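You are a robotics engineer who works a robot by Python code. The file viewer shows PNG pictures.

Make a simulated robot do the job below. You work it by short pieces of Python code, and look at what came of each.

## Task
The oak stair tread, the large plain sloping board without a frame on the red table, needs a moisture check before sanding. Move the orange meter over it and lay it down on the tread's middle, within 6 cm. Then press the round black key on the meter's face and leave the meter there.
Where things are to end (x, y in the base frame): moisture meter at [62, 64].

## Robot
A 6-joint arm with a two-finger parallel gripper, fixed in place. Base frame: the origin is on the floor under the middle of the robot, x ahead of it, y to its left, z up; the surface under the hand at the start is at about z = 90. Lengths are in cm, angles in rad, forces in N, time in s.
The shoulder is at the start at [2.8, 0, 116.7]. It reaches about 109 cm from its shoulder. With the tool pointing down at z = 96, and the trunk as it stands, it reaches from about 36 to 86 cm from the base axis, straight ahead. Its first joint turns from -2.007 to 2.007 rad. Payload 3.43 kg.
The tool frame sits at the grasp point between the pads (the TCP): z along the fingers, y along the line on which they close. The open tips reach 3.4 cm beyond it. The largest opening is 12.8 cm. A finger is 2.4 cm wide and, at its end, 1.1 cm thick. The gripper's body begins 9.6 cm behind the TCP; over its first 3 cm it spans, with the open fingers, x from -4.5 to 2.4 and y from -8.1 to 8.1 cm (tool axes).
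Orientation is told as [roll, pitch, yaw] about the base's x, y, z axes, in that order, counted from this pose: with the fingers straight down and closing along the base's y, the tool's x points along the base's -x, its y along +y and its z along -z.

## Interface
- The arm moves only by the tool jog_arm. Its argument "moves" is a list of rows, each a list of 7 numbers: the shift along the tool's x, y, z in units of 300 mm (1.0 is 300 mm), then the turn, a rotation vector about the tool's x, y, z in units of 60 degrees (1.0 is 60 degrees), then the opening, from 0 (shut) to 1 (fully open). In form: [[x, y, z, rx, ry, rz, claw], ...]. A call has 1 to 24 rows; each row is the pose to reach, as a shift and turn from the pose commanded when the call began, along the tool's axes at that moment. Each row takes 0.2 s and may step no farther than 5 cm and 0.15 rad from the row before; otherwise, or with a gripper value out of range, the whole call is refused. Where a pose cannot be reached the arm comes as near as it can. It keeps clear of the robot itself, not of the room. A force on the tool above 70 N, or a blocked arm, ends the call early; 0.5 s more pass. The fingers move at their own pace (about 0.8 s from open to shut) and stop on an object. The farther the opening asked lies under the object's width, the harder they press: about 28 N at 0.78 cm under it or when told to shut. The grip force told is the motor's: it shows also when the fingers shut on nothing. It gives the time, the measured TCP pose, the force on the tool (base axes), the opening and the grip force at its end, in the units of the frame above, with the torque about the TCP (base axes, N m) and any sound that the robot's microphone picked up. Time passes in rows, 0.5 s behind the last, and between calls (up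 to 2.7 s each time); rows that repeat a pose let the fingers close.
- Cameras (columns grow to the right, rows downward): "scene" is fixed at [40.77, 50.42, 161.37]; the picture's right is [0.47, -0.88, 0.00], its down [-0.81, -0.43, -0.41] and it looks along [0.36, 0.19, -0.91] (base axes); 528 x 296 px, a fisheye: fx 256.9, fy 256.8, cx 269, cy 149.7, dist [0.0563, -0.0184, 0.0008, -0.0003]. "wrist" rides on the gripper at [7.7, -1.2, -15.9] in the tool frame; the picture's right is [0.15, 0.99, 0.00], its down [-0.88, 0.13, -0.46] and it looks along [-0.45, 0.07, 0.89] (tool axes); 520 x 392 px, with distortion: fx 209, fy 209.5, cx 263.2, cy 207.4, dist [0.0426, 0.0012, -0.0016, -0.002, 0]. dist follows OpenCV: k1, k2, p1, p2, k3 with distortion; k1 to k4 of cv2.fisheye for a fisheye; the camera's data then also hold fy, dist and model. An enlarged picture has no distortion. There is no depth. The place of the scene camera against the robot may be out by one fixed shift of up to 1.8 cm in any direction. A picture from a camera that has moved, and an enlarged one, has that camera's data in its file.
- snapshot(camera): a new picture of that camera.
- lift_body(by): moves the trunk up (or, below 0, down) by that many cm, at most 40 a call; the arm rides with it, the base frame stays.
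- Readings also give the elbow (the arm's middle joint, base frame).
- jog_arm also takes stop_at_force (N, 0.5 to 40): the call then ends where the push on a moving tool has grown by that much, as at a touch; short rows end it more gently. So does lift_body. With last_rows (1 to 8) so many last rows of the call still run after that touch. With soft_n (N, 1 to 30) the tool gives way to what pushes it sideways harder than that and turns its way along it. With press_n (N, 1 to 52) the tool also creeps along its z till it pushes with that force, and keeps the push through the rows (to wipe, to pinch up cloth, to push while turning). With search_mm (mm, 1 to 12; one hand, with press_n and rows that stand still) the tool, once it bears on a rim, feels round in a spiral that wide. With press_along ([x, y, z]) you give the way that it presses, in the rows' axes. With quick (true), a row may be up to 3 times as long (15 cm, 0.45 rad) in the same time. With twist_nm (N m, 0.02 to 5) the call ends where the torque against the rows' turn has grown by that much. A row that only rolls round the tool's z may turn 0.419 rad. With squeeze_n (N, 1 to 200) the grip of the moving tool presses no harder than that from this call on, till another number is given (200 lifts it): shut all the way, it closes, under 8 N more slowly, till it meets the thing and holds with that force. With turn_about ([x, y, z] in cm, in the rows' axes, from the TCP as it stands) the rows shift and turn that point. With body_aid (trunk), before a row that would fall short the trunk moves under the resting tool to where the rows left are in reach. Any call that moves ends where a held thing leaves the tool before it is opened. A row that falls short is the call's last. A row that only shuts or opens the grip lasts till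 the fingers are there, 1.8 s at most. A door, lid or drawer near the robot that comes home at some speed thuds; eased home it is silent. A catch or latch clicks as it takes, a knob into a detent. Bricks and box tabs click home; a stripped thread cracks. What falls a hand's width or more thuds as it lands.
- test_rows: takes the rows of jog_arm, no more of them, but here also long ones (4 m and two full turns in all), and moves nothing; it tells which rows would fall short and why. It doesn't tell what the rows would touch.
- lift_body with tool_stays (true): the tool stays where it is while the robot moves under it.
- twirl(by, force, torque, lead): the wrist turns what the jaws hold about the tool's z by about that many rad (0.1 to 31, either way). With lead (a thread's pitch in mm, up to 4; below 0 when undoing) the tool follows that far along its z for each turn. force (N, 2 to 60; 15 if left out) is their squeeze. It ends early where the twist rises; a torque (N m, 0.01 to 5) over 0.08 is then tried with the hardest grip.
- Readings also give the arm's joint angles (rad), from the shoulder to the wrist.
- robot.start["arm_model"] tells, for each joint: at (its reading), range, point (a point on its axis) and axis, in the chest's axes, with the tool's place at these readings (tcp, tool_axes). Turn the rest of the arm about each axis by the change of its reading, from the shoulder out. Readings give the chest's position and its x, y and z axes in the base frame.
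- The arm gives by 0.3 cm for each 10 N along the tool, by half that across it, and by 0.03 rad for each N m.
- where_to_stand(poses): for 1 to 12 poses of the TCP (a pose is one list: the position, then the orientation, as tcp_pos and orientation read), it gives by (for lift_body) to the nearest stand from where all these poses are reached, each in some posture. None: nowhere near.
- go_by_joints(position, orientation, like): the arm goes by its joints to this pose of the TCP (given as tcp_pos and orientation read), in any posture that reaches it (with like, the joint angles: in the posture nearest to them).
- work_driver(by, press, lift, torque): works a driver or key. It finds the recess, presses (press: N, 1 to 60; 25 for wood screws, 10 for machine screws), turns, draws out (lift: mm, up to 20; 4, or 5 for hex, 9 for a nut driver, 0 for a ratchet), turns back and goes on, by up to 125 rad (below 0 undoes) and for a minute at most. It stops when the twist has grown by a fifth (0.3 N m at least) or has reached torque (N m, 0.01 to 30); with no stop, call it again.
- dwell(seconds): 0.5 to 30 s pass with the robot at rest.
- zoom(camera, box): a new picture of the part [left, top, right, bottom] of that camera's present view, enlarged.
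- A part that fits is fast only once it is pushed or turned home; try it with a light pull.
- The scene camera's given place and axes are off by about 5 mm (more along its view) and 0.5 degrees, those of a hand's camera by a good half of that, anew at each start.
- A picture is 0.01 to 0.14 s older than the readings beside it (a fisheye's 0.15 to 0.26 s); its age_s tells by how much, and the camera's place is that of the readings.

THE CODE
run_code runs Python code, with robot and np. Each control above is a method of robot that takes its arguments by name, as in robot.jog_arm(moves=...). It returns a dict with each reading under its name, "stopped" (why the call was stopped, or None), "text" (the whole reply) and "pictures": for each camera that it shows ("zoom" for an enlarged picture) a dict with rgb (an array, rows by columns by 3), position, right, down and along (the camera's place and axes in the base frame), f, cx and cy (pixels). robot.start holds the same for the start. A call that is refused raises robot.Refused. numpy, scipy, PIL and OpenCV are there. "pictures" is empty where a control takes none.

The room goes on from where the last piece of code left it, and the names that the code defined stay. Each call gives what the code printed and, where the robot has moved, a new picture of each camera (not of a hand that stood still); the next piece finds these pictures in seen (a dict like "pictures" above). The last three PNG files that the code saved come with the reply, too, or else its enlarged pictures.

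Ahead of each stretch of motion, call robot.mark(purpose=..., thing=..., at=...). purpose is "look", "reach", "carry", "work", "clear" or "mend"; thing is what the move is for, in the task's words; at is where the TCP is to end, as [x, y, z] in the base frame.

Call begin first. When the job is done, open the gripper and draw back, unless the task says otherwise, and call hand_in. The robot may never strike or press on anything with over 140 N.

Request:
begin()

```text
The code runs in /workdir/runs/start0.
time: 0.0
tcp_pos: [56.48, 5.34, 121.67]
orientation: [0.0, 0.0, 0.0]
force: [0.4, -0.6, -0.4]
torque: [0.01, -0.01, -0.01]
grip_width: 12.78
gripper_force: 0.0
joint angles: [-0.099, 0.215, 0.0, 1.691, 0.0, 1.234, 0.099]
elbow: [15.74, 1.34, 156.89]
trunk travel left (down, up): [-68.2, 10.8]
chest position: [2.81, 0.09, 116.75]
chest axes: [[1.0, 0.0004, 0.0], [-0.0004, 1.0, 0.0], [0.0, 0.0, 1.0]]
at 0 s; pictures: scene, wrist
```

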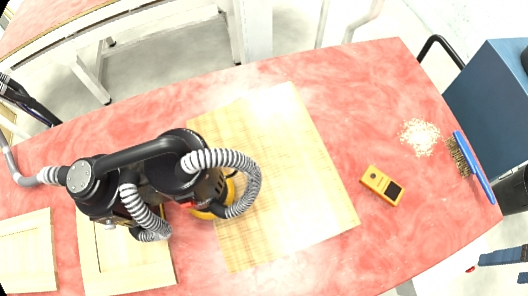

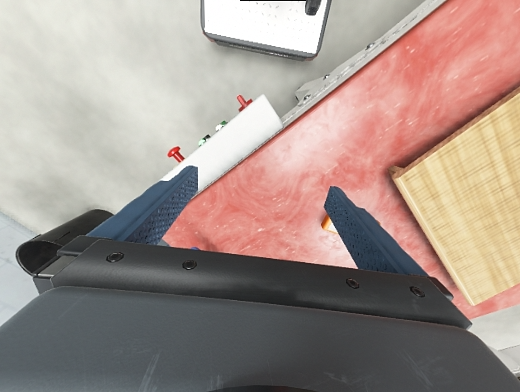

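```python
from PIL import Image
import cv2
s=robot.start
print(s.keys())
for k,p in s['pictures'].items():
    print(k,{a:(b if a!='rgb' else b.shape) for a,b in p.items()})
print(s['arm_model'])
im=s['pictures']['scene']['rgb']
Image.fromarray(im).resize((1584,888),Image.LANCZOS).save('scene.png')
z=robot.zoom(camera='scene',box=[340,145,428,225])
zp=z['pictures']['zoom']
print({a:(b if a!='rgb' else b.shape) for a,b in zp.items()})
Image.fromarray(zp['rgb']).save('z1.png')
```

```text
dict_keys(['stopped', 'text', 'time', 'tcp_pos', 'orientation', 'force', 'torque', 'grip_width', 'gripper_force', 'joint angles', 'elbow', 'trunk travel left (down, up)', 'chest position', 'chest axes', 'pictures', 'arm_model'])
scene {'position': array([ 40.77,  50.42, 161.37]), 'right': array([ 0.4703, -0.8825,  0.    ]), 'down': array([-0.8059, -0.4294, -0.4076]), 'along': array([ 0.3597,  0.1917, -0.9132]), 'f': 256.9, 'cx': 269.0, 'cy': 149.7, 'fy': 256.8, 'dist': array([ 0.0563, -0.0184,  0.0008, -0.0003]), 'model': 'fisheye', 'age_s': 0.256, 'rgb': (296, 528, 3)}
wrist {'position': array([ 48.89,   4.26, 137.71]), 'right': array([-0.1473,  0.9891,  0.0011]), 'down': array([0.8802, 0.1305, 0.4562]), 'along': array([ 0.451 ,  0.0682, -0.8899]), 'f': 209.0, 'cx': 263.2, 'cy': 207.4, 'fy': 209.5, 'dist': array([ 0.0426,  0.0012, -0.0016, -0.002 ,  0.    ]), 'model': 'radial', 'age_s': 0.025, 'rgb': (392, 520, 3)}
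{'at': [-0.09948, 0.21537, 0.0, 1.69192, 0.0, 1.2343, 0.09913], 'range': [[-1.95477, 1.95477], [-0.31416, 2.70526], [0.0, 0.0], [0.03491, 2.56563], [-2.86234, 2.86234], [-2.00713, 2.00713], [-3.00197, 3.00197]], 'point': [[0.0, 0.0, -9.99], [0.0, 0.0, 0.01], [2.68, 0.26, 12.32], [12.92, 1.29, 40.16], [26.89, 2.68, 39.6], [53.72, 5.36, 30.17], [53.72, 5.36, 23.17]], 'axis': [[0.0, 0.0, -1.0], [-0.0993, 0.9951, 0.0], [0.0, 0.0, 0.0], [-0.0993, 0.9951, 0.0], [0.9393, 0.0937, -0.3302], [-0.0993, 0.9951, 0.0], [0.0, 0.0, -1.0]], 'slides': [False, False, False, False, False, False, False], 'tcp': [53.72, 5.36, 5.07], 'tool_axes': [[-1.0, -0.0004, 0.0], [-0.0004, 1.0, 0.0], [0.0, 0.0, -1.0]]}
{'position': array([ 40.77,  50.42, 161.37]), 'right': array([ 0.4703, -0.8825,  0.    ]), 'down': array([-0.8059, -0.4294, -0.4076]), 'along': array([ 0.3597,  0.1917, -0.9132]), 'f': 1217.2, 'cx': -344.3, 'cy': 69.5, 'age_s': 0.256, 'rgb': (528, 528, 3)}
at 0 s; pictures: scene.png, z1.png
```

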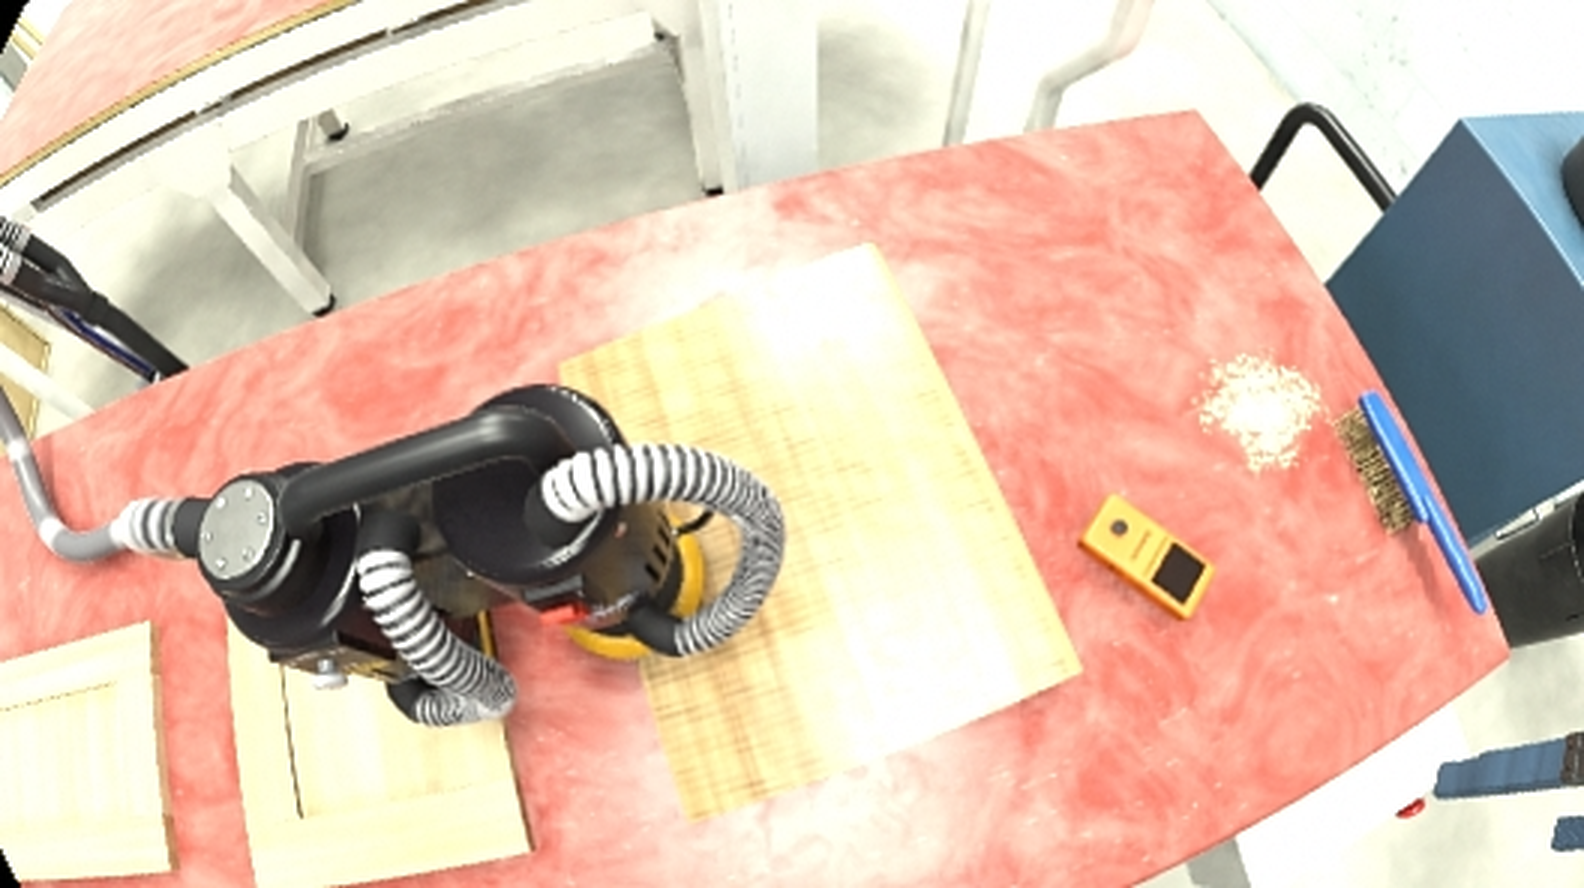

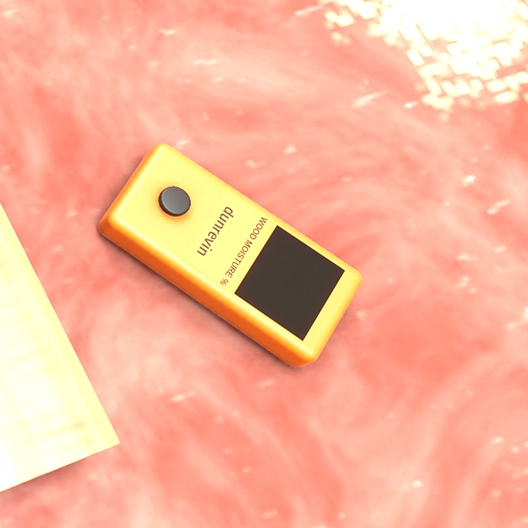

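```python
def ray(p,u,v):
    model=p.get('model',None)
    f=p['f']; fy=p.get('fy',f)
    K=np.array([[f,0,p['cx']],[0,fy,p['cy']],[0,0,1.]])
    pt=np.array([[[u,v]]],float)
    if model=='fisheye':
        x,y=cv2.fisheye.undistortPoints(pt,K,np.array(p['dist'],float))[0,0]
    elif model=='radial':
        x,y=cv2.undistortPointsIter(pt,K,np.array(p['dist'],float),None,None,(3,100,1e-9))[0,0]
    else:
        x,y=(u-p['cx'])/f,(v-p['cy'])/fy
    d=x*np.array(p['right'])+y*np.array(p['down'])+np.array(p['along'])
    return np.array(p['position'],float),d/np.linalg.norm(d)
def atz(p,u,v,z):
    o,d=ray(p,u,v); return o+d*(z-o[2])/d[2]
def proj(p,X):
    X=np.array(X,float)-p['position']
    c=np.array([X@p['right'],X@p['down'],X@p['along']])
    model=p.get('model',None)
    f=p['f']; fy=p.get('fy',f)
    K=np.array([[f,0,p['cx']],[0,fy,p['cy']],[0,0,1.]])
    if model=='fisheye':
        return cv2.fisheye.projectPoints(c.reshape(1,1,3),np.zeros(3),np.zeros(3),K,np.array(p['dist'],float))[0][0,0]
    elif model=='radial':
        return cv2.projectPoints(c.reshape(1,1,3),np.zeros(3),np.zeros(3),K,np.array(p['dist'],float))[0][0,0]
    return (K@c)[:2]/c[2]
def tri(*rs):
    A=np.zeros((3,3));b=np.zeros(3)
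    for o,d in rs:
        M=np.eye(3)-np.outer(d,d);A+=M;b+=M@o
    X=np.linalg.solve(A,b)
    return X,[round(float(np.linalg.norm(np.cross(X-o,d))),2) for o,d in rs]
np.set_printoptions(precision=2,suppress=True)
S0=s['pictures']['scene'];W0=s['pictures']['wrist'];ZM=zp
Image.fromarray(W0['rgb']).resize((1560,1176),Image.LANCZOS).save('w.png')
ZW=robot.zoom(camera='wrist',box=[300,80,520,320])['pictures']['zoom']
Image.fromarray(ZW['rgb']).resize((1040,1040),Image.LANCZOS).save('zw.png');print(ZW['rgb'].shape)
ZT=robot.zoom(camera='scene',box=[170,70,380,285])['pictures']['zoom']
Image.fromarray(ZT['rgb']).resize((1056,1056),Image.LANCZOS).save('zt.png');print(ZT['rgb'].shape)
for n,(u,v) in dict(a=(872,243),b=(1081,672),c=(690,821),d=(558,362),m=(1147,555)).items():
    print(n,[atz(S0,(u+.5)/3-.5,(v+.5)/3-.5,z) for z in (90,95,100)])
```

```text
(392, 520, 3)
(528, 528, 3)
a [array([96.11, 71.34, 90.  ]), array([92.23, 69.87, 95.  ]), array([ 88.35,  68.41, 100.  ])]
b [array([60.71, 31.72, 90.  ]), array([59.32, 33.03, 95.  ]), array([ 57.92,  34.34, 100.  ])]
c [array([32.12, 57.68, 90.  ]), array([32.73, 57.18, 95.  ]), array([ 33.33,  56.67, 100.  ])]
d [array([65.29, 94.86, 90.  ]), array([63.58, 91.74, 95.  ]), array([ 61.86,  88.63, 100.  ])]
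m [array([74.76, 29.61, 90.  ]), array([72.38, 31.07, 95.  ]), array([ 70.  ,  32.53, 100.  ])]
at 0 s; pictures: w.png, zw.png, zt.png
```

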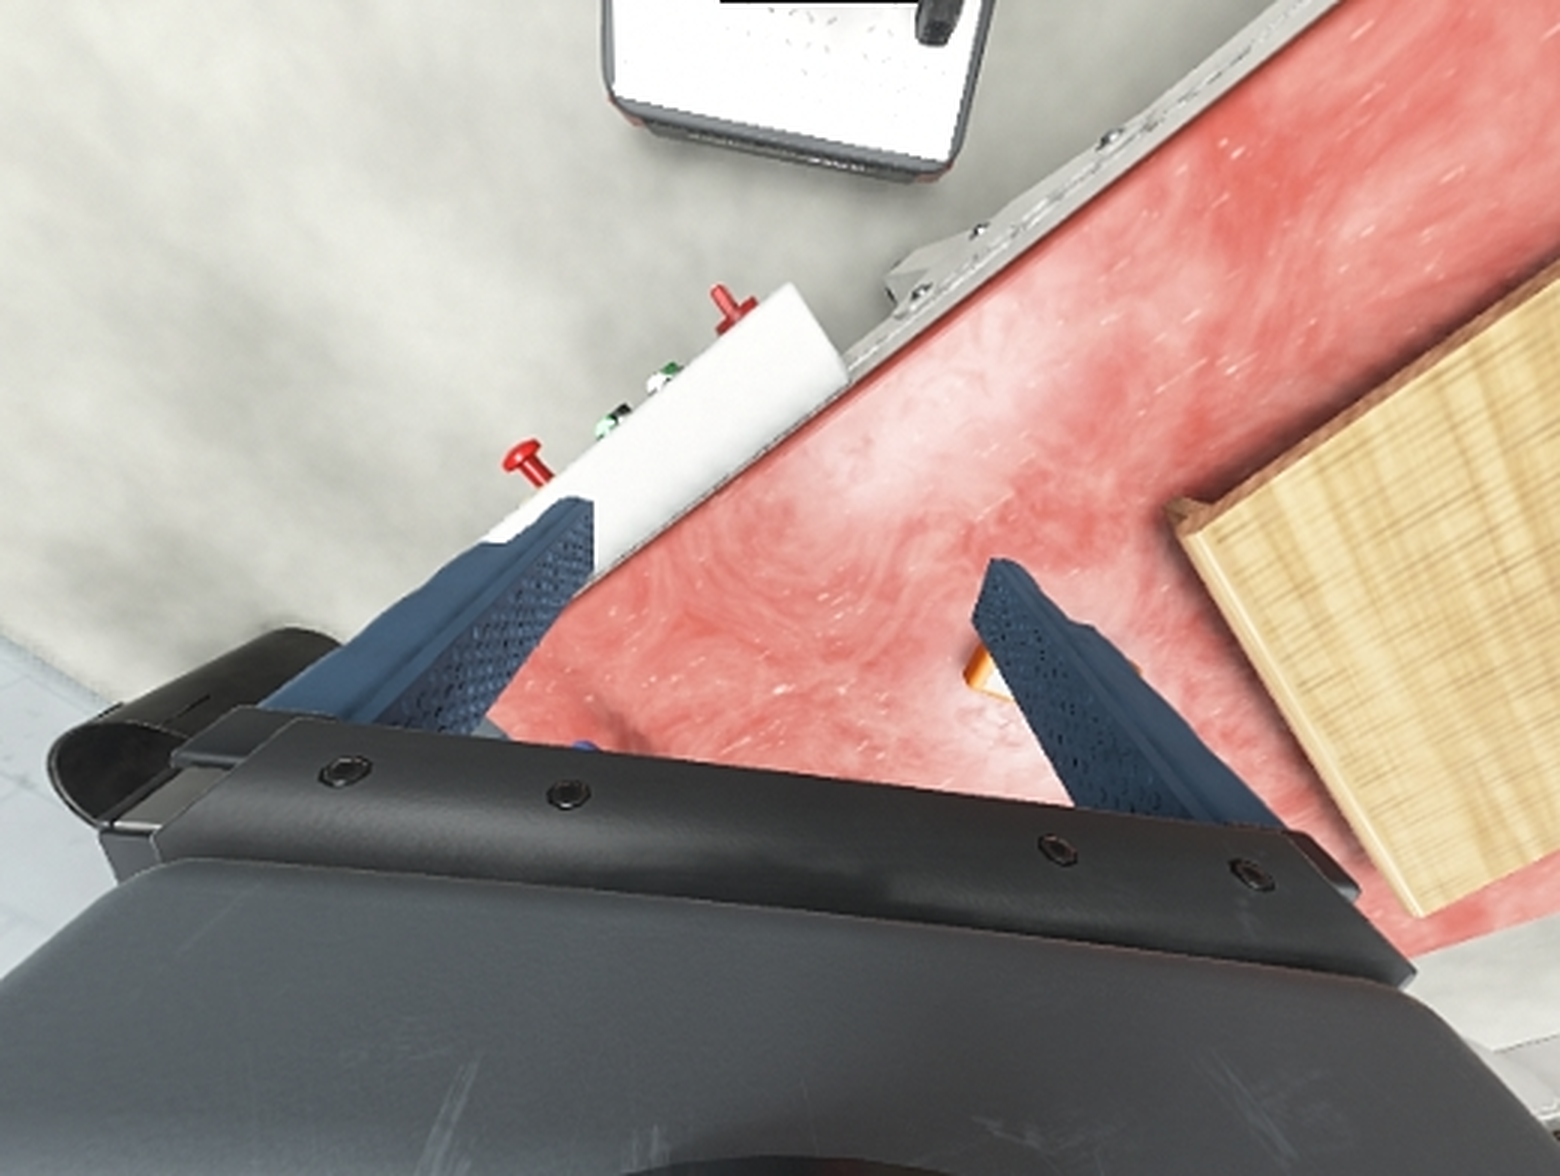

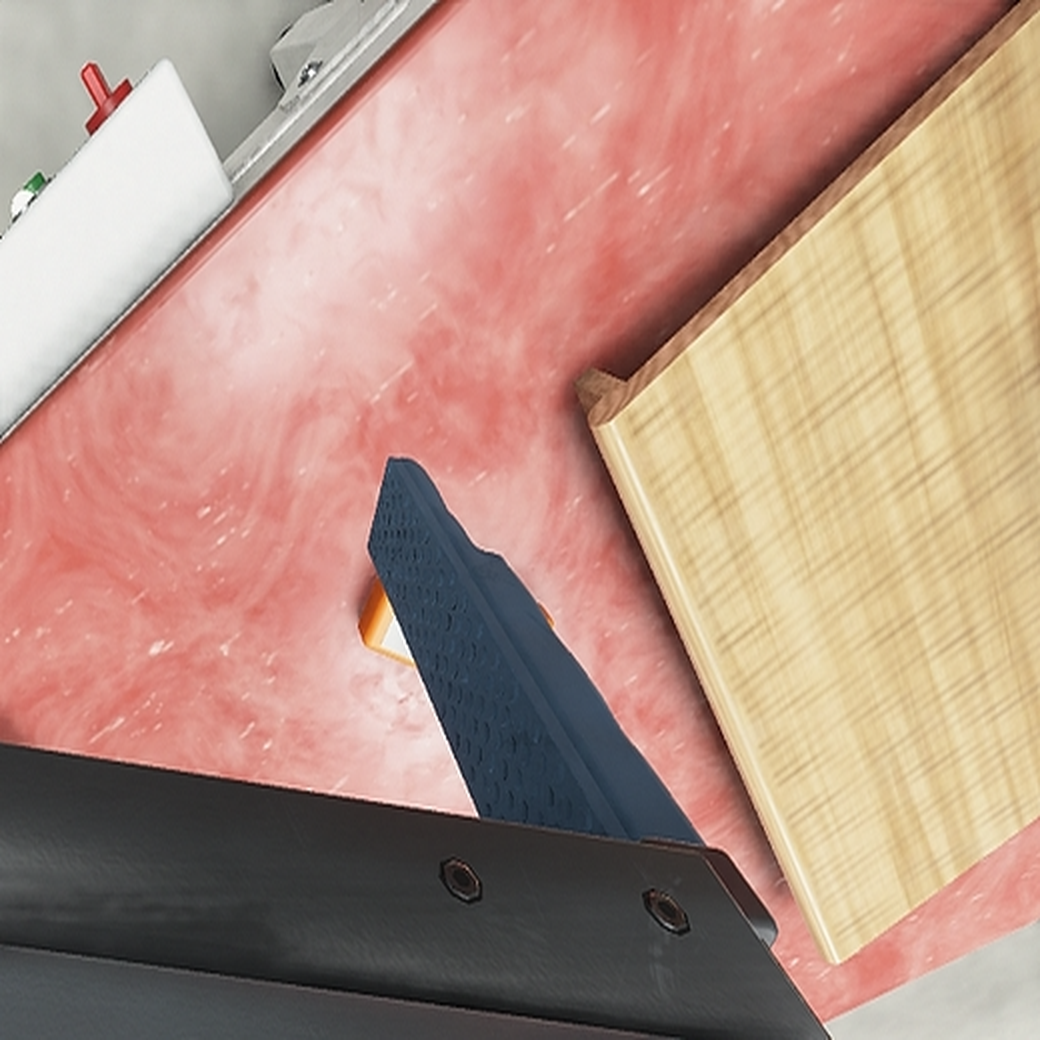

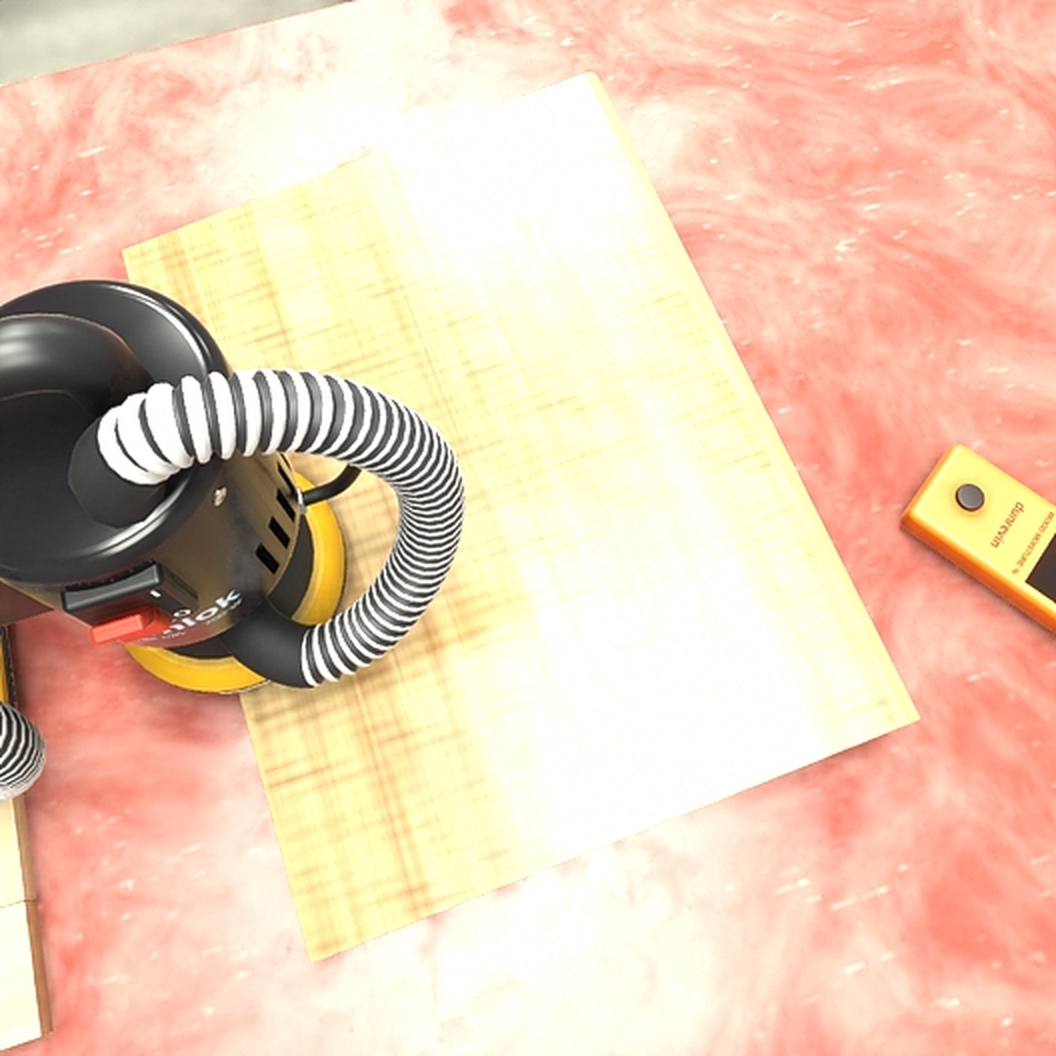

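```python
def zw(u,v): return ray(ZW,(u+.5)/2-.5,(v+.5)*392/1040-.5)
def zt(u,v): return ray(ZT,(u+.5)/2-.5,(v+.5)/2-.5)
def w3(u,v): return ray(W0,(u+.5)/3-.5,(v+.5)/3-.5)
def s3(u,v): return ray(S0,(u+.5)/3-.5,(v+.5)/3-.5)
def rz(r,z): return r[0]+r[1]*(z-r[0][2])/r[1][2]
print('b',tri(zw(598,427),zt(919,718)))
print('a',tri(zw(833,964),zt(594,71)))
print('meter corner',tri(zw(366,643),ray(ZM,362,275)))
print('meter corner',tri(zw(552,624),ray(ZM,160,143)))
print('foot',rz(zw(577,381),90),rz(zw(592,368),90))
for n,uv in dict(hoseR=(466,500),hoseTop=(300,370),hoseB=(320,688),padR=(345,570),padB=(220,692),cap=(130,450)).items():
    print(n,[rz(zt(*uv),z) for z in (95,105,115,125,135)])
for n,uv in dict(c=(311,962),d=(122,250)).items():
    print(n,[rz(zt(*uv),z) for z in (91,92,93,94)])
for n,uv in dict(k=(174,201),c1=(160,143),c2=(362,272),c3=(313,363),c4=(103,222)).items():
    print(n,[atz(ZM,*uv,z) for z in (92,93,94)])
ZS=robot.zoom(camera='scene',box=[0,70,280,296])['pictures']['zoom']
Image.fromarray(ZS['rgb']).resize((1056,1056),Image.LANCZOS).save('zs.png')
```

```text
b (array([59.25, 33.17, 96.35]), [0.17, 0.17])
a (array([91.33, 69.12, 96.47]), [0.11, 0.11])
meter corner (array([74.97, 23.33, 93.63]), [0.04, 0.04])
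meter corner (array([73.68, 36.5 , 95.14]), [2.48, 2.48])
foot [58.82 35.08 90.  ] [58.   35.83 90.  ]
hoseR [array([58.69, 61.99, 95.  ]), array([ 55.99,  60.25, 105.  ]), array([ 53.29,  58.5 , 115.  ]), array([ 50.59,  56.76, 125.  ]), array([ 47.89,  55.02, 135.  ])]
hoseTop [array([61.37, 75.81, 95.  ]), array([ 58.26,  71.98, 105.  ]), array([ 55.16,  68.16, 115.  ]), array([ 52.06,  64.33, 125.  ]), array([ 48.95,  60.51, 135.  ])]
hoseB [array([44.73, 64.  , 95.  ]), array([ 44.14,  61.96, 105.  ]), array([ 43.54,  59.91, 115.  ]), array([ 42.94,  57.86, 125.  ]), array([ 42.34,  55.82, 135.  ])]
padR [array([51.37, 66.33, 95.  ]), array([ 49.77,  63.93, 105.  ]), array([ 48.17,  61.53, 115.  ]), array([ 46.58,  59.14, 125.  ]), array([ 44.98,  56.74, 135.  ])]
padB [array([41.82, 68.99, 95.  ]), array([ 41.66,  66.19, 105.  ]), array([ 41.5 ,  63.39, 115.  ]), array([ 41.35,  60.6 , 125.  ]), array([ 41.19,  57.8 , 135.  ])]
cap [array([51.58, 82.34, 95.  ]), array([ 49.95,  77.53, 105.  ]), array([ 48.33,  72.72, 115.  ]), array([ 46.7 ,  67.91, 125.  ]), array([ 45.07,  63.1 , 135.  ])]
c [array([32. , 57.4, 91. ]), array([32.13, 57.3 , 92.  ]), array([32.25, 57.2 , 93.  ]), array([32.38, 57.1 , 94.  ])]
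d [array([64.66, 93.88, 91.  ]), array([64.32, 93.26, 92.  ]), array([63.98, 92.65, 93.  ]), array([63.64, 92.03, 94.  ])]
k [array([75.04, 33.72, 92.  ]), array([74.55, 33.96, 93.  ]), array([74.05, 34.2 , 94.  ])]
c1 [array([78.19, 35.64, 92.  ]), array([77.65, 35.85, 93.  ]), array([77.11, 36.06, 94.  ])]
c2 [array([76.02, 22.71, 92.  ]), array([75.51, 23.11, 93.  ]), array([75.01, 23.51, 94.  ])]
c3 [array([69.53, 23.78, 92.  ]), array([69.11, 24.17, 93.  ]), array([68.7 , 24.55, 94.  ])]
c4 [array([71.82, 37.01, 92.  ]), array([71.37, 37.2 , 93.  ]), array([70.92, 37.4 , 94.  ])]
at 0 s; pictures: zs.png
```

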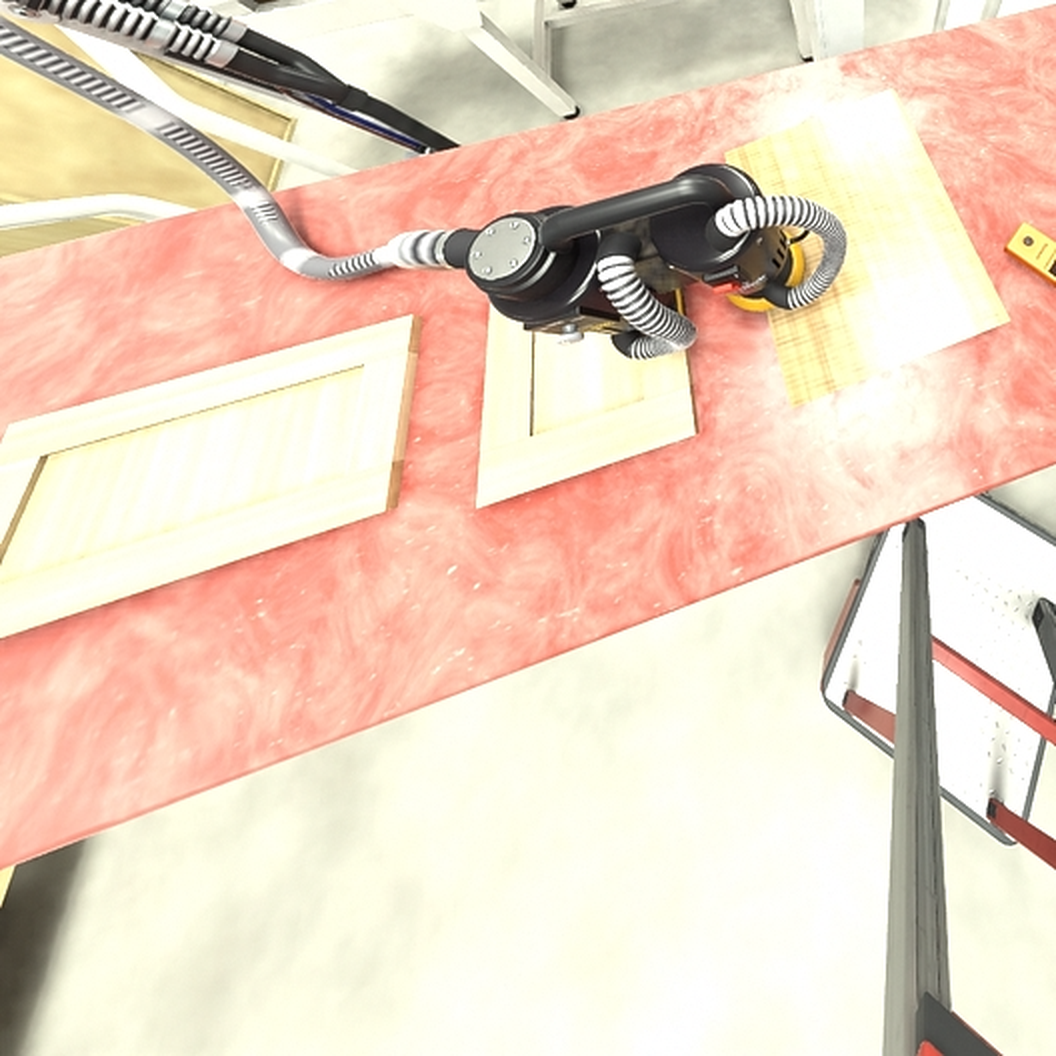

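```python
from scipy.spatial.transform import Rotation as Ro, Slerp
from scipy.optimize import least_squares
R0=np.diag([-1.,1,-1])
def o2R(o): return Ro.from_euler('xyz',o).as_matrix()@R0
def R2o(R): return Ro.from_matrix(R@R0).as_euler('xyz')
def leanR(yaw,th):
    yaw,th=np.radians([yaw,th])
    a=np.array([np.cos(yaw),np.sin(yaw),0]);z=np.sin(th)*a-np.cos(th)*np.array([0,0,1.]);y=np.array([-a[1],a[0],0])
    return np.c_[np.cross(y,z),y,z]
P0=np.array(s['tcp_pos']);Rs=o2R(s['orientation'])
cam_t={k:Rs.T@(W0[k]-(P0 if k=='position' else 0)) for k in('position','right','down','along')}
def wcam(P,R):
    c=dict(W0)
    for k in cam_t: c[k]=R@cam_t[k]+(P if k=='position' else 0)
    return c
pts={'hR':rz(zt(466,500),107),'hT':rz(zt(300,370),120),'hB':rz(zt(320,688),99),'pad':rz(zt(345,570),94),'hR2':rz(zt(466,500),118),'M':np.array([62,64,94.]),'m':np.array([73,30,93.5]),'c':np.array([32,57.3,92]),'d':np.array([64.3,93.3,92])}
tiles=[]
cands=[((62,12,121),leanR(40,15)),((64,14,122),leanR(60,30)),((68,17,120),leanR(80,30)),((70,21,110),leanR(80,30)),((68,16,118),leanR(80,35)),((66,16,120),Ro.from_rotvec(leanR(80,30)[:,2]*np.radians(35)).as_matrix()@leanR(80,30))]
for P,R in cands:
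    c=wcam(np.array(P,float),R);im=W0['rgb'].copy()
    for n,X in pts.items():
        u,v=proj(c,X)
        if abs(u)<2000 and abs(v)<2000:
            cv2.circle(im,(int(u),int(v)),3,(0,200,0),-1);cv2.putText(im,n,(int(u)+3,int(v)),0,.45,(0,200,0),1)
    tiles.append(im)
Image.fromarray(np.vstack([np.hstack(tiles[:3]),np.hstack(tiles[3:])])).save('sim.png')
ZH=robot.zoom(camera='scene',box=[165,130,270,235])['pictures']['zoom']
Image.fromarray(ZH['rgb']).resize((1056,1056),Image.LANCZOS).save('zh.png')
```

```text
at 0 s; pictures: sim.png, zh.png
```

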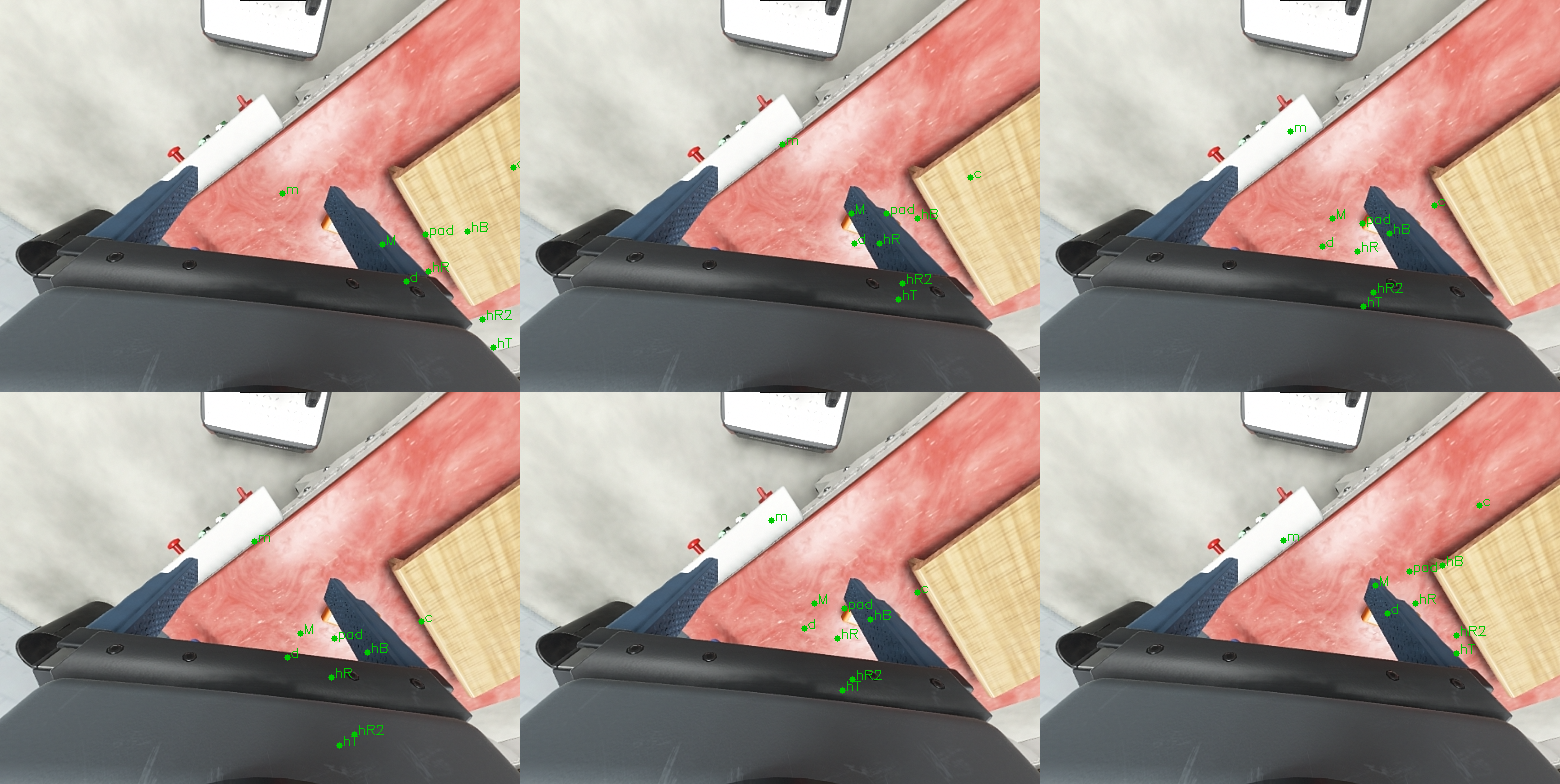

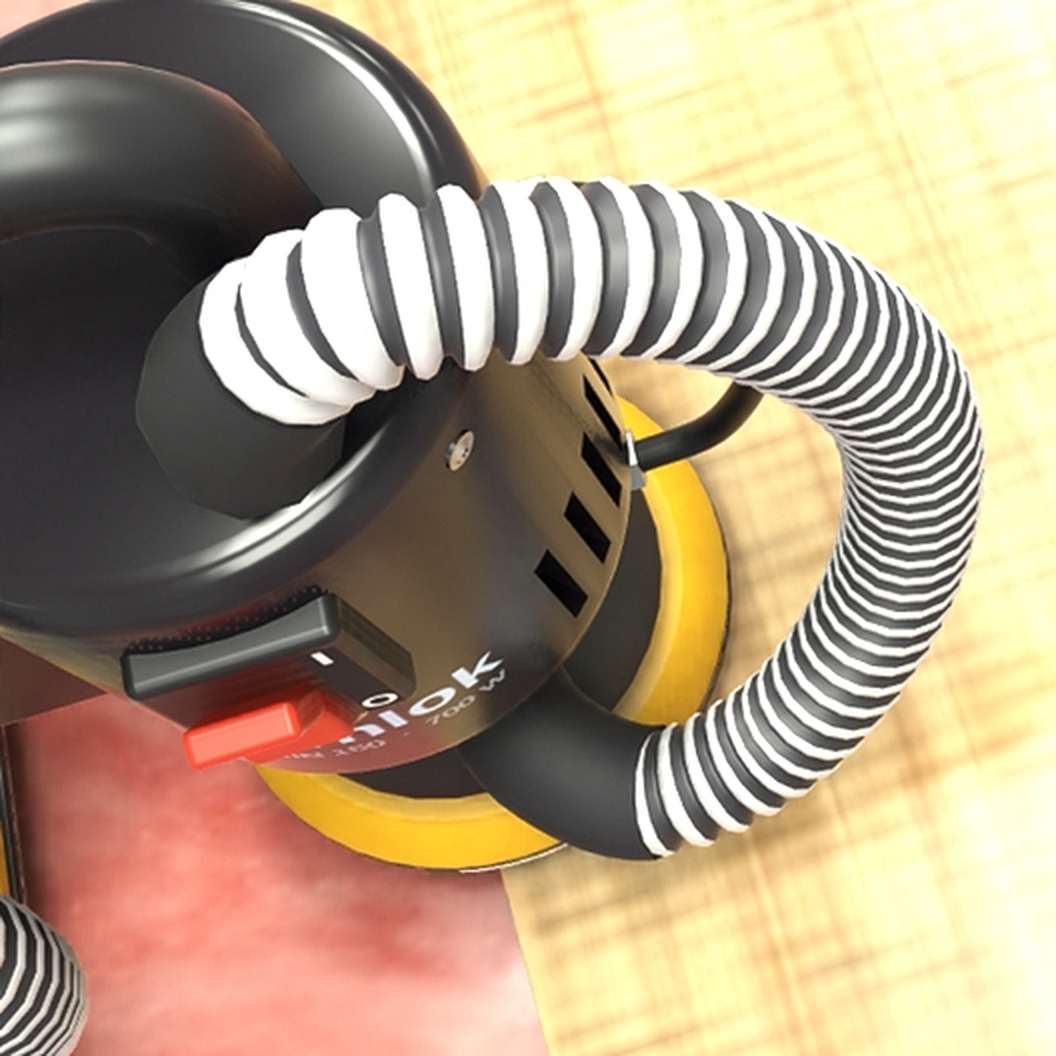

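```python
def zh(u,v): return ray(ZH,(u+.5)/2-.5,(v+.5)/2-.5)
pad=[(620,395),(690,465),(725,550),(730,620),(708,708),(560,845),(460,870),(350,850),(290,808),(258,768)]
for z in (92,95,98,105):
    Q=np.array([rz(zh(*p),z)[:2] for p in pad])
    r=least_squares(lambda x:np.linalg.norm(Q-x[:2],axis=1)-x[2],[46,70,7]);print(z,r.x)
pairs=[((200,310),(350,410)),((400,195),(420,375)),((560,178),(560,358)),((700,192),(660,362)),((850,250),(755,390)),((965,380),(835,440)),((983,500),(845,490)),((945,620),(825,570)),((870,730),(770,655)),((790,805),(720,700)),((680,850),(655,730))]
M=np.array([62,64,0.]);U=np.array([91.33-59.25,69.12-33.17,0]);U/=np.linalg.norm(U);V=np.array([-U[1],U[0],0]);print(U,V)
for dia in (3.4,3.8):
  print(dia)
  for a,b in pairs:
    (o,d1),(o,d2)=zh(*a),zh(*b);ang=np.arccos(d1@d2);d=d1+d2;d/=np.linalg.norm(d)
    X=o+d*dia/ang;print(X,round((X-M)@U,1),round((X-M)@V,1))
```

```text
92 [48.36 73.58  7.54]
95 [48.03 72.58  7.21]
98 [47.7  71.58  6.88]
105 [46.94 69.24  6.12]
[0.67 0.75 0.  ] [-0.75  0.67  0.  ]
3.4
[ 47.75  71.04 117.97] -4.2 15.3
[ 49.88  68.83 119.79] -4.5 12.3
[ 51.54  66.59 119.65] -5.0 9.5
[ 52.85  64.97 118.22] -5.4 7.5
[ 53.74  62.92 116.36] -6.3 5.4
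[ 55.44  62.21 107.35] -5.7 3.7
[ 54.37  61.37 104.8 ] -7.0 3.9
[ 52.77  61.61 100.16] -7.9 5.3
[50.29 62.5  96.55] -8.9 7.7
[48.12 63.32 96.09] -9.7 9.9
[46.42 65.62 92.82] -9.2 12.7
3.8
[ 48.57  73.47 112.86] -1.9 16.3
[ 50.95  71.   114.9 ] -2.1 12.9
[ 52.8   68.49 114.75] -2.8 9.9
[ 54.27  66.68 113.15] -3.1 7.6
[ 55.26  64.39 111.06] -4.2 5.3
[ 57.17  63.59 100.99] -3.5 3.3
[55.98 62.66 98.14] -5.0 3.6
[54.18 62.93 92.96] -6.0 5.1
[51.41 63.92 88.93] -7.1 7.8
[48.98 64.84 88.41] -8.0 10.3
[47.09 67.4  84.76] -7.4 13.4
at 0 s; pictures: none, as the robot has not moved
```

```python
hose=[]
for dia in (2.9,3.15,3.4):
    L=[]
    for a,b in pairs:
        (o,d1),(o,d2)=zh(*a),zh(*b);ang=np.arccos(d1@d2);d=d1+d2;d/=np.linalg.norm(d);L.append(o+d*dia/ang)
    L=np.array(L)
    for i in range(len(L)-1):
        for t in np.linspace(0,1,6): hose.append(list(L[i]*(1-t)+L[i+1]*t)+[dia/2])
for z in np.arange(96,120,2): hose.append([48.2,73.2,z,7.0])
OB=np.array(hose)
SH=np.array([2.81,.09,116.76])
def elbow(Wp,sh=SH):
    d=Wp-sh;D=np.linalg.norm(d);e=d/D;up=np.array([0,0,1.])-e*e[2];up/=np.linalg.norm(up)
    return sh+d/2+up*np.sqrt(max(42.2**2-D*D/4,0))
def segd(X,a,b):
    t=np.clip((X-a)@(b-a)/((b-a)@(b-a)),0,1);return np.linalg.norm(X-a-t[:,None]*(b-a),axis=1)
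def clear(P,R,w=8.5,sh=SH):
    X=(OB[:,:3]-P)@R;out=[]
    for lo,hi in (([-1.5,-w/2-2,-9.6],[1.5,w/2+2,3.4]),([-4.5,-8.1,-12.6],[2.4,8.1,-9.6]),([-5.5,-8.5,-18],[5,8.5,-12.6])):
        out.append((np.linalg.norm(np.maximum(np.maximum(np.array(lo)-X,X-np.array(hi)),0),axis=1)-OB[:,3]).min())
    Wp=P-25.1*R[:,2]
    out.append((segd(OB[:,:3],P-18*R[:,2],Wp)-OB[:,3]-6).min())
    out.append((segd(OB[:,:3],elbow(Wp,sh),Wp)-OB[:,3]-6).min())
    return np.array(out),np.linalg.norm(Wp-sh)
slope=np.arctan(4.6/36.3);Rt=Ro.from_rotvec(-U*slope).as_matrix();N=Rt[:,2];print(N,np.degrees(slope))
def surf(p): return 94.2-np.tan(slope)*((np.array([p[0],p[1],0])-M)@V)
for th in (25,30,35,40):
  for yaw in (100,110,120,130):
    for du,dv in ((-1.5,-2.5),):
        C=M+du*U+dv*V;C[2]=surf(C)
        R=Rt@leanR(yaw,th);a=Rt@np.array([np.cos(np.radians(yaw)),np.sin(np.radians(yaw)),0])
        P=C+N*4.1-a*1.8
        K=C+N*3.9+a*4.1;Pk=K-R@np.array([1.2,0,3.4])
        c1,r1=clear(P,R);c2,r2=clear(Pk,R,0)
        print(th,yaw,c1,round(r1,1),'|',c2,round(r2,1))
```

```text
[-0.09  0.08  0.99] 7.22212774661015
25 100 [ 2.05 -0.16 -0.09  4.03  6.6 ] 78.8 | [ 2.41 -1.7  -1.7   0.89  2.38] 82.0
25 110 [3.08 1.24 1.31 5.12 7.59] 80.8 | [ 2.15 -1.7  -1.7   1.41  2.89] 83.0
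25 120 [4.07 2.64 2.72 6.07 8.11] 82.9 | [ 1.73 -1.7  -1.57  1.88  3.12] 84.2
25 130 [5.04 3.97 4.   6.83 8.05] 85.0 | [ 1.35 -1.35 -1.45  2.28  3.18] 85.3
30 100 [2.28 0.74 0.91 5.15 8.16] 77.8 | [ 2.41 -1.7  -1.7   1.73  4.07] 80.7
30 110 [3.17 2.16 2.4  6.29 9.28] 80.1 | [ 2.16 -1.57 -1.57  2.48  4.78] 82.1
30 120 [4.02 3.56 3.87 7.25 9.85] 82.5 | [ 1.9  -1.23 -1.45  3.16  5.17] 83.6
30 130 [4.92 4.89 5.19 8.05 9.74] 85.0 | [ 1.71 -0.54 -0.35  3.68  5.17] 85.2
35 100 [2.39 1.65 2.02 6.32 9.71] 76.9 | [ 2.42 -1.57 -1.57  2.53  5.73] 79.4
35 110 [ 3.13  3.08  3.56  7.43 10.89] 79.5 | [ 2.31 -1.41 -1.45  3.48  6.62] 81.2
35 120 [ 3.9   4.49  5.05  8.36 11.5 ] 82.3 | [ 2.21 -0.53 -0.21  4.35  7.09] 83.1
35 130 [ 4.73  5.81  6.37  9.19 11.35] 85.1 | [2.16 0.56 1.16 5.03 7.06] 85.1
40 100 [ 2.42  2.58  3.19  7.44 11.18] 76.1 | [ 2.55 -1.57 -1.45  3.51  7.33] 78.3
40 110 [ 3.05  4.    4.74  8.49 12.42] 79.0 | [ 2.58 -0.57 -0.21  4.57  8.36] 80.5
40 120 [ 3.74  5.41  6.24  9.45 13.05] 82.0 | [2.61 0.62 1.26 5.54 8.91] 82.7
40 130 [ 4.49  6.74  7.53 10.3  12.84] 85.2 | [2.64 1.73 2.66 6.31 8.84] 85.0
at 0 s; pictures: none, as the robot has not moved
```

```python
def tipcorner(R):
    c=np.array([[x,y,3.4] for x in(-1.2,1.2) for y in(-1.1,1.1)]);h=(c@R.T)@N
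    return c[h<h.min()+.05].mean(0)
for du,dv in ((-1.5,-2.5),(0,-3),(-1,-3.3),(0,-3.6)):
  for myaw in (95,105,115):
    C=M+du*U+dv*V;C[2]=surf(C);a=Rt@np.array([np.cos(np.radians(myaw)),np.sin(np.radians(myaw)),0])
    R=Rt@leanR(myaw,40);P=C+N*4.0-a*2.2;c1,r1=clear(P,R)
    K=C+N*3.9+a*4.1;best=None
    for th in (30,35,40):
      for yaw in range(90,140,5):
        for roll in range(0,60,5):
            Rk=Rt@leanR(yaw,th)@Ro.from_rotvec([0,0,-np.radians(roll)]).as_matrix()
            Pk=K-Rk@tipcorner(Rk);c,r=clear(Pk,Rk,0)
            if r<83 and(best is None or c.min()>best[0]):best=(round(c.min(),2),th,yaw,roll,c,round(r,1))
    print(du,dv,myaw,round(c1.min(),1),round(r1,1),best)
def rows_to(poses,Pc,Rc):
    return [list(Rc.T@(P-Pc)/30)+list(Ro.from_matrix(Rc.T@R).as_rotvec()/np.radians(60))+[g] for P,R,g in poses]
C=M-3.3*V;C[2]=surf(C)
for yaw in (110,115,120,125):
    R=Rt@leanR(yaw,40);a=Rt@np.array([np.cos(np.radians(yaw)),np.sin(np.radians(yaw)),0]);P=C+N*4-a*2.2
    r=robot.test_rows(moves=rows_to([(np.array([70,18,108.]),leanR(80,40),1),(np.array([72.6,28,94.]),leanR(80,40),1),(P+[0,0,5],R,1),(P,R,1)],P0,Rs))
    print(yaw,clear(P,R)[1],r['text'])
```

```text
-1.5 -2.5 95 2.3 74.5 (np.float64(3.5), 40, 115, 50, array([4.31, 3.5 , 4.23, 5.8 , 8.91]), np.float64(82.7))
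-1.5 -2.5 105 3.0 77.3 (np.float64(2.98), 40, 115, 45, array([3.64, 2.98, 3.69, 5.28, 8.63]), np.float64(82.3))
-1.5 -2.5 115 3.7 80.4 (np.float64(2.86), 40, 120, 50, array([3.45, 2.86, 3.72, 5.39, 8.66]), np.float64(82.9))
0 -3 95 2.0 76.1 (np.float64(3.74), 40, 110, 55, array([5.11, 3.74, 4.39, 5.88, 8.71]), np.float64(82.7))
0 -3 105 3.6 78.9 (np.float64(3.17), 40, 110, 55, array([4.48, 3.17, 3.82, 5.29, 8.4 ]), np.float64(82.1))
0 -3 115 4.5 82.0 (np.float64(3.28), 40, 115, 55, array([4.31, 3.28, 3.97, 5.55, 8.59]), np.float64(82.9))
-1 -3.3 95 2.7 75.1 (np.float64(3.79), 40, 110, 50, array([4.77, 3.79, 4.45, 5.94, 9.19]), np.float64(82.0))
-1 -3.3 105 3.8 78.0 (np.float64(3.83), 40, 115, 50, array([4.56, 3.83, 4.55, 6.12, 9.26]), np.float64(82.7))
-1 -3.3 115 4.5 81.1 (np.float64(3.41), 40, 115, 45, array([3.93, 3.41, 4.12, 5.69, 9.08]), np.float64(82.2))
0 -3.6 95 2.6 76.2 (np.float64(4.32), 40, 110, 55, array([5.58, 4.32, 4.97, 6.46, 9.27]), np.float64(82.8))
0 -3.6 105 4.2 79.1 (np.float64(3.75), 40, 110, 55, array([4.95, 3.75, 4.39, 5.86, 8.96]), np.float64(82.2))
0 -3.6 115 5.0 82.1 (np.float64(3.85), 40, 115, 55, array([4.75, 3.85, 4.53, 6.13, 9.14]), np.float64(83.0))
110 80.51007650370661 every row is in reach
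115 82.07130959520198 every row is in reach
120 83.65756500412789 every row is in reach
125 85.25571330414068 would fall short: row 3, 4 (row 3: the arm is stretched; short by 1.7 cm and 0.035 rad; the last pose is in reach with the trunk moved by -10.0 cm; with body_aid the robot looks for a place from which the rows are in reach)
at 0 s; pictures: scene, wrist
```

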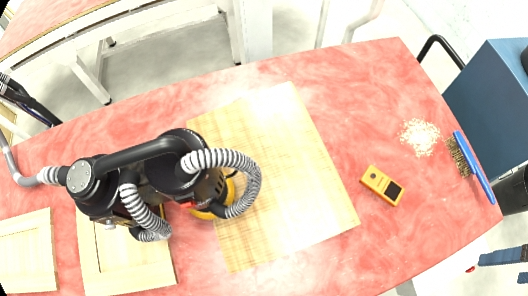

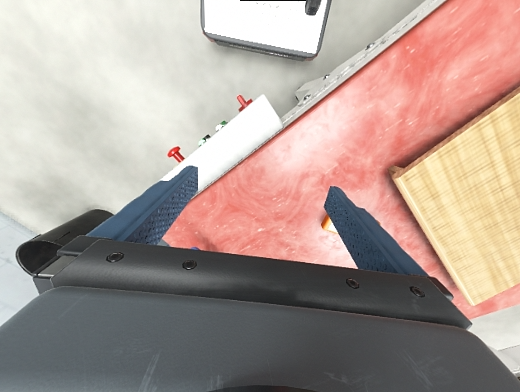

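```python
def zs(u,v): return ray(ZS,(u+.5)/2-.5,(v+.5)/2-.5)
for n,uv in dict(barend=(912,525),bar2=(925,1000),basecorner=(825,690),dark=(1045,605),redfoot=(850,700),redfoot2=(995,805)).items():
    print(n,[rz(zs(*uv),z) for z in (0,25,90,120,140)])
print('wrist: base corner',[rz(w3(950,170),z) for z in (0,25)],[rz(w3(935,40),z) for z in (0,25)])
ZB=robot.zoom(camera='scene',box=[130,200,528,296])['pictures']['zoom']
Image.fromarray(ZB['rgb']).resize((1056,1056),Image.LANCZOS).save('zb.png')
ZB2=robot.zoom(camera='wrist',box=[150,0,520,120])['pictures']['zoom']
Image.fromarray(ZB2['rgb']).resize((1040,784),Image.LANCZOS).save('zb2.png')
```

```text
barend [array([10.35, 14.37,  0.  ]), array([15.06, 19.96, 25.  ]), array([27.32, 34.48, 90.  ]), array([ 32.97,  41.18, 120.  ]), array([ 36.74,  45.65, 140.  ])]
bar2 [array([-68.97, -25.78,   0.  ]), array([-51.97, -13.97,  25.  ]), array([-7.77, 16.72, 90.  ]), array([ 12.63,  30.89, 120.  ]), array([ 26.24,  40.33, 140.  ])]
basecorner [array([-35.64,  20.35,   0.  ]), array([-23.8 ,  25.01,  25.  ]), array([ 6.98, 37.12, 90.  ]), array([ 21.18,  42.71, 120.  ]), array([ 30.65,  46.44, 140.  ])]
dark [array([ 11.63, -29.52,   0.  ]), array([ 16.15, -17.14,  25.  ]), array([27.88, 15.06, 90.  ]), array([ 33.3 ,  29.93, 120.  ]), array([ 36.91,  39.83, 140.  ])]
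redfoot [array([-34.04,  13.1 ,   0.  ]), array([-22.45,  18.88,  25.  ]), array([ 7.68, 33.91, 90.  ]), array([ 21.59,  40.85, 120.  ]), array([ 30.86,  45.48, 140.  ])]
redfoot2 [array([-33.14, -29.88,   0.  ]), array([-21.69, -17.44,  25.  ]), array([ 8.08, 14.9 , 90.  ]), array([ 21.82,  29.83, 120.  ]), array([ 30.98,  39.79, 140.  ])]
wrist: base corner [array([25.68, 29.62,  0.  ]), array([29.89, 25.02, 25.  ])] [array([ 9.91, 22.6 ,  0.  ]), array([16.99, 19.27, 25.  ])]
at 0 s; pictures: zb.png, zb2.png
```

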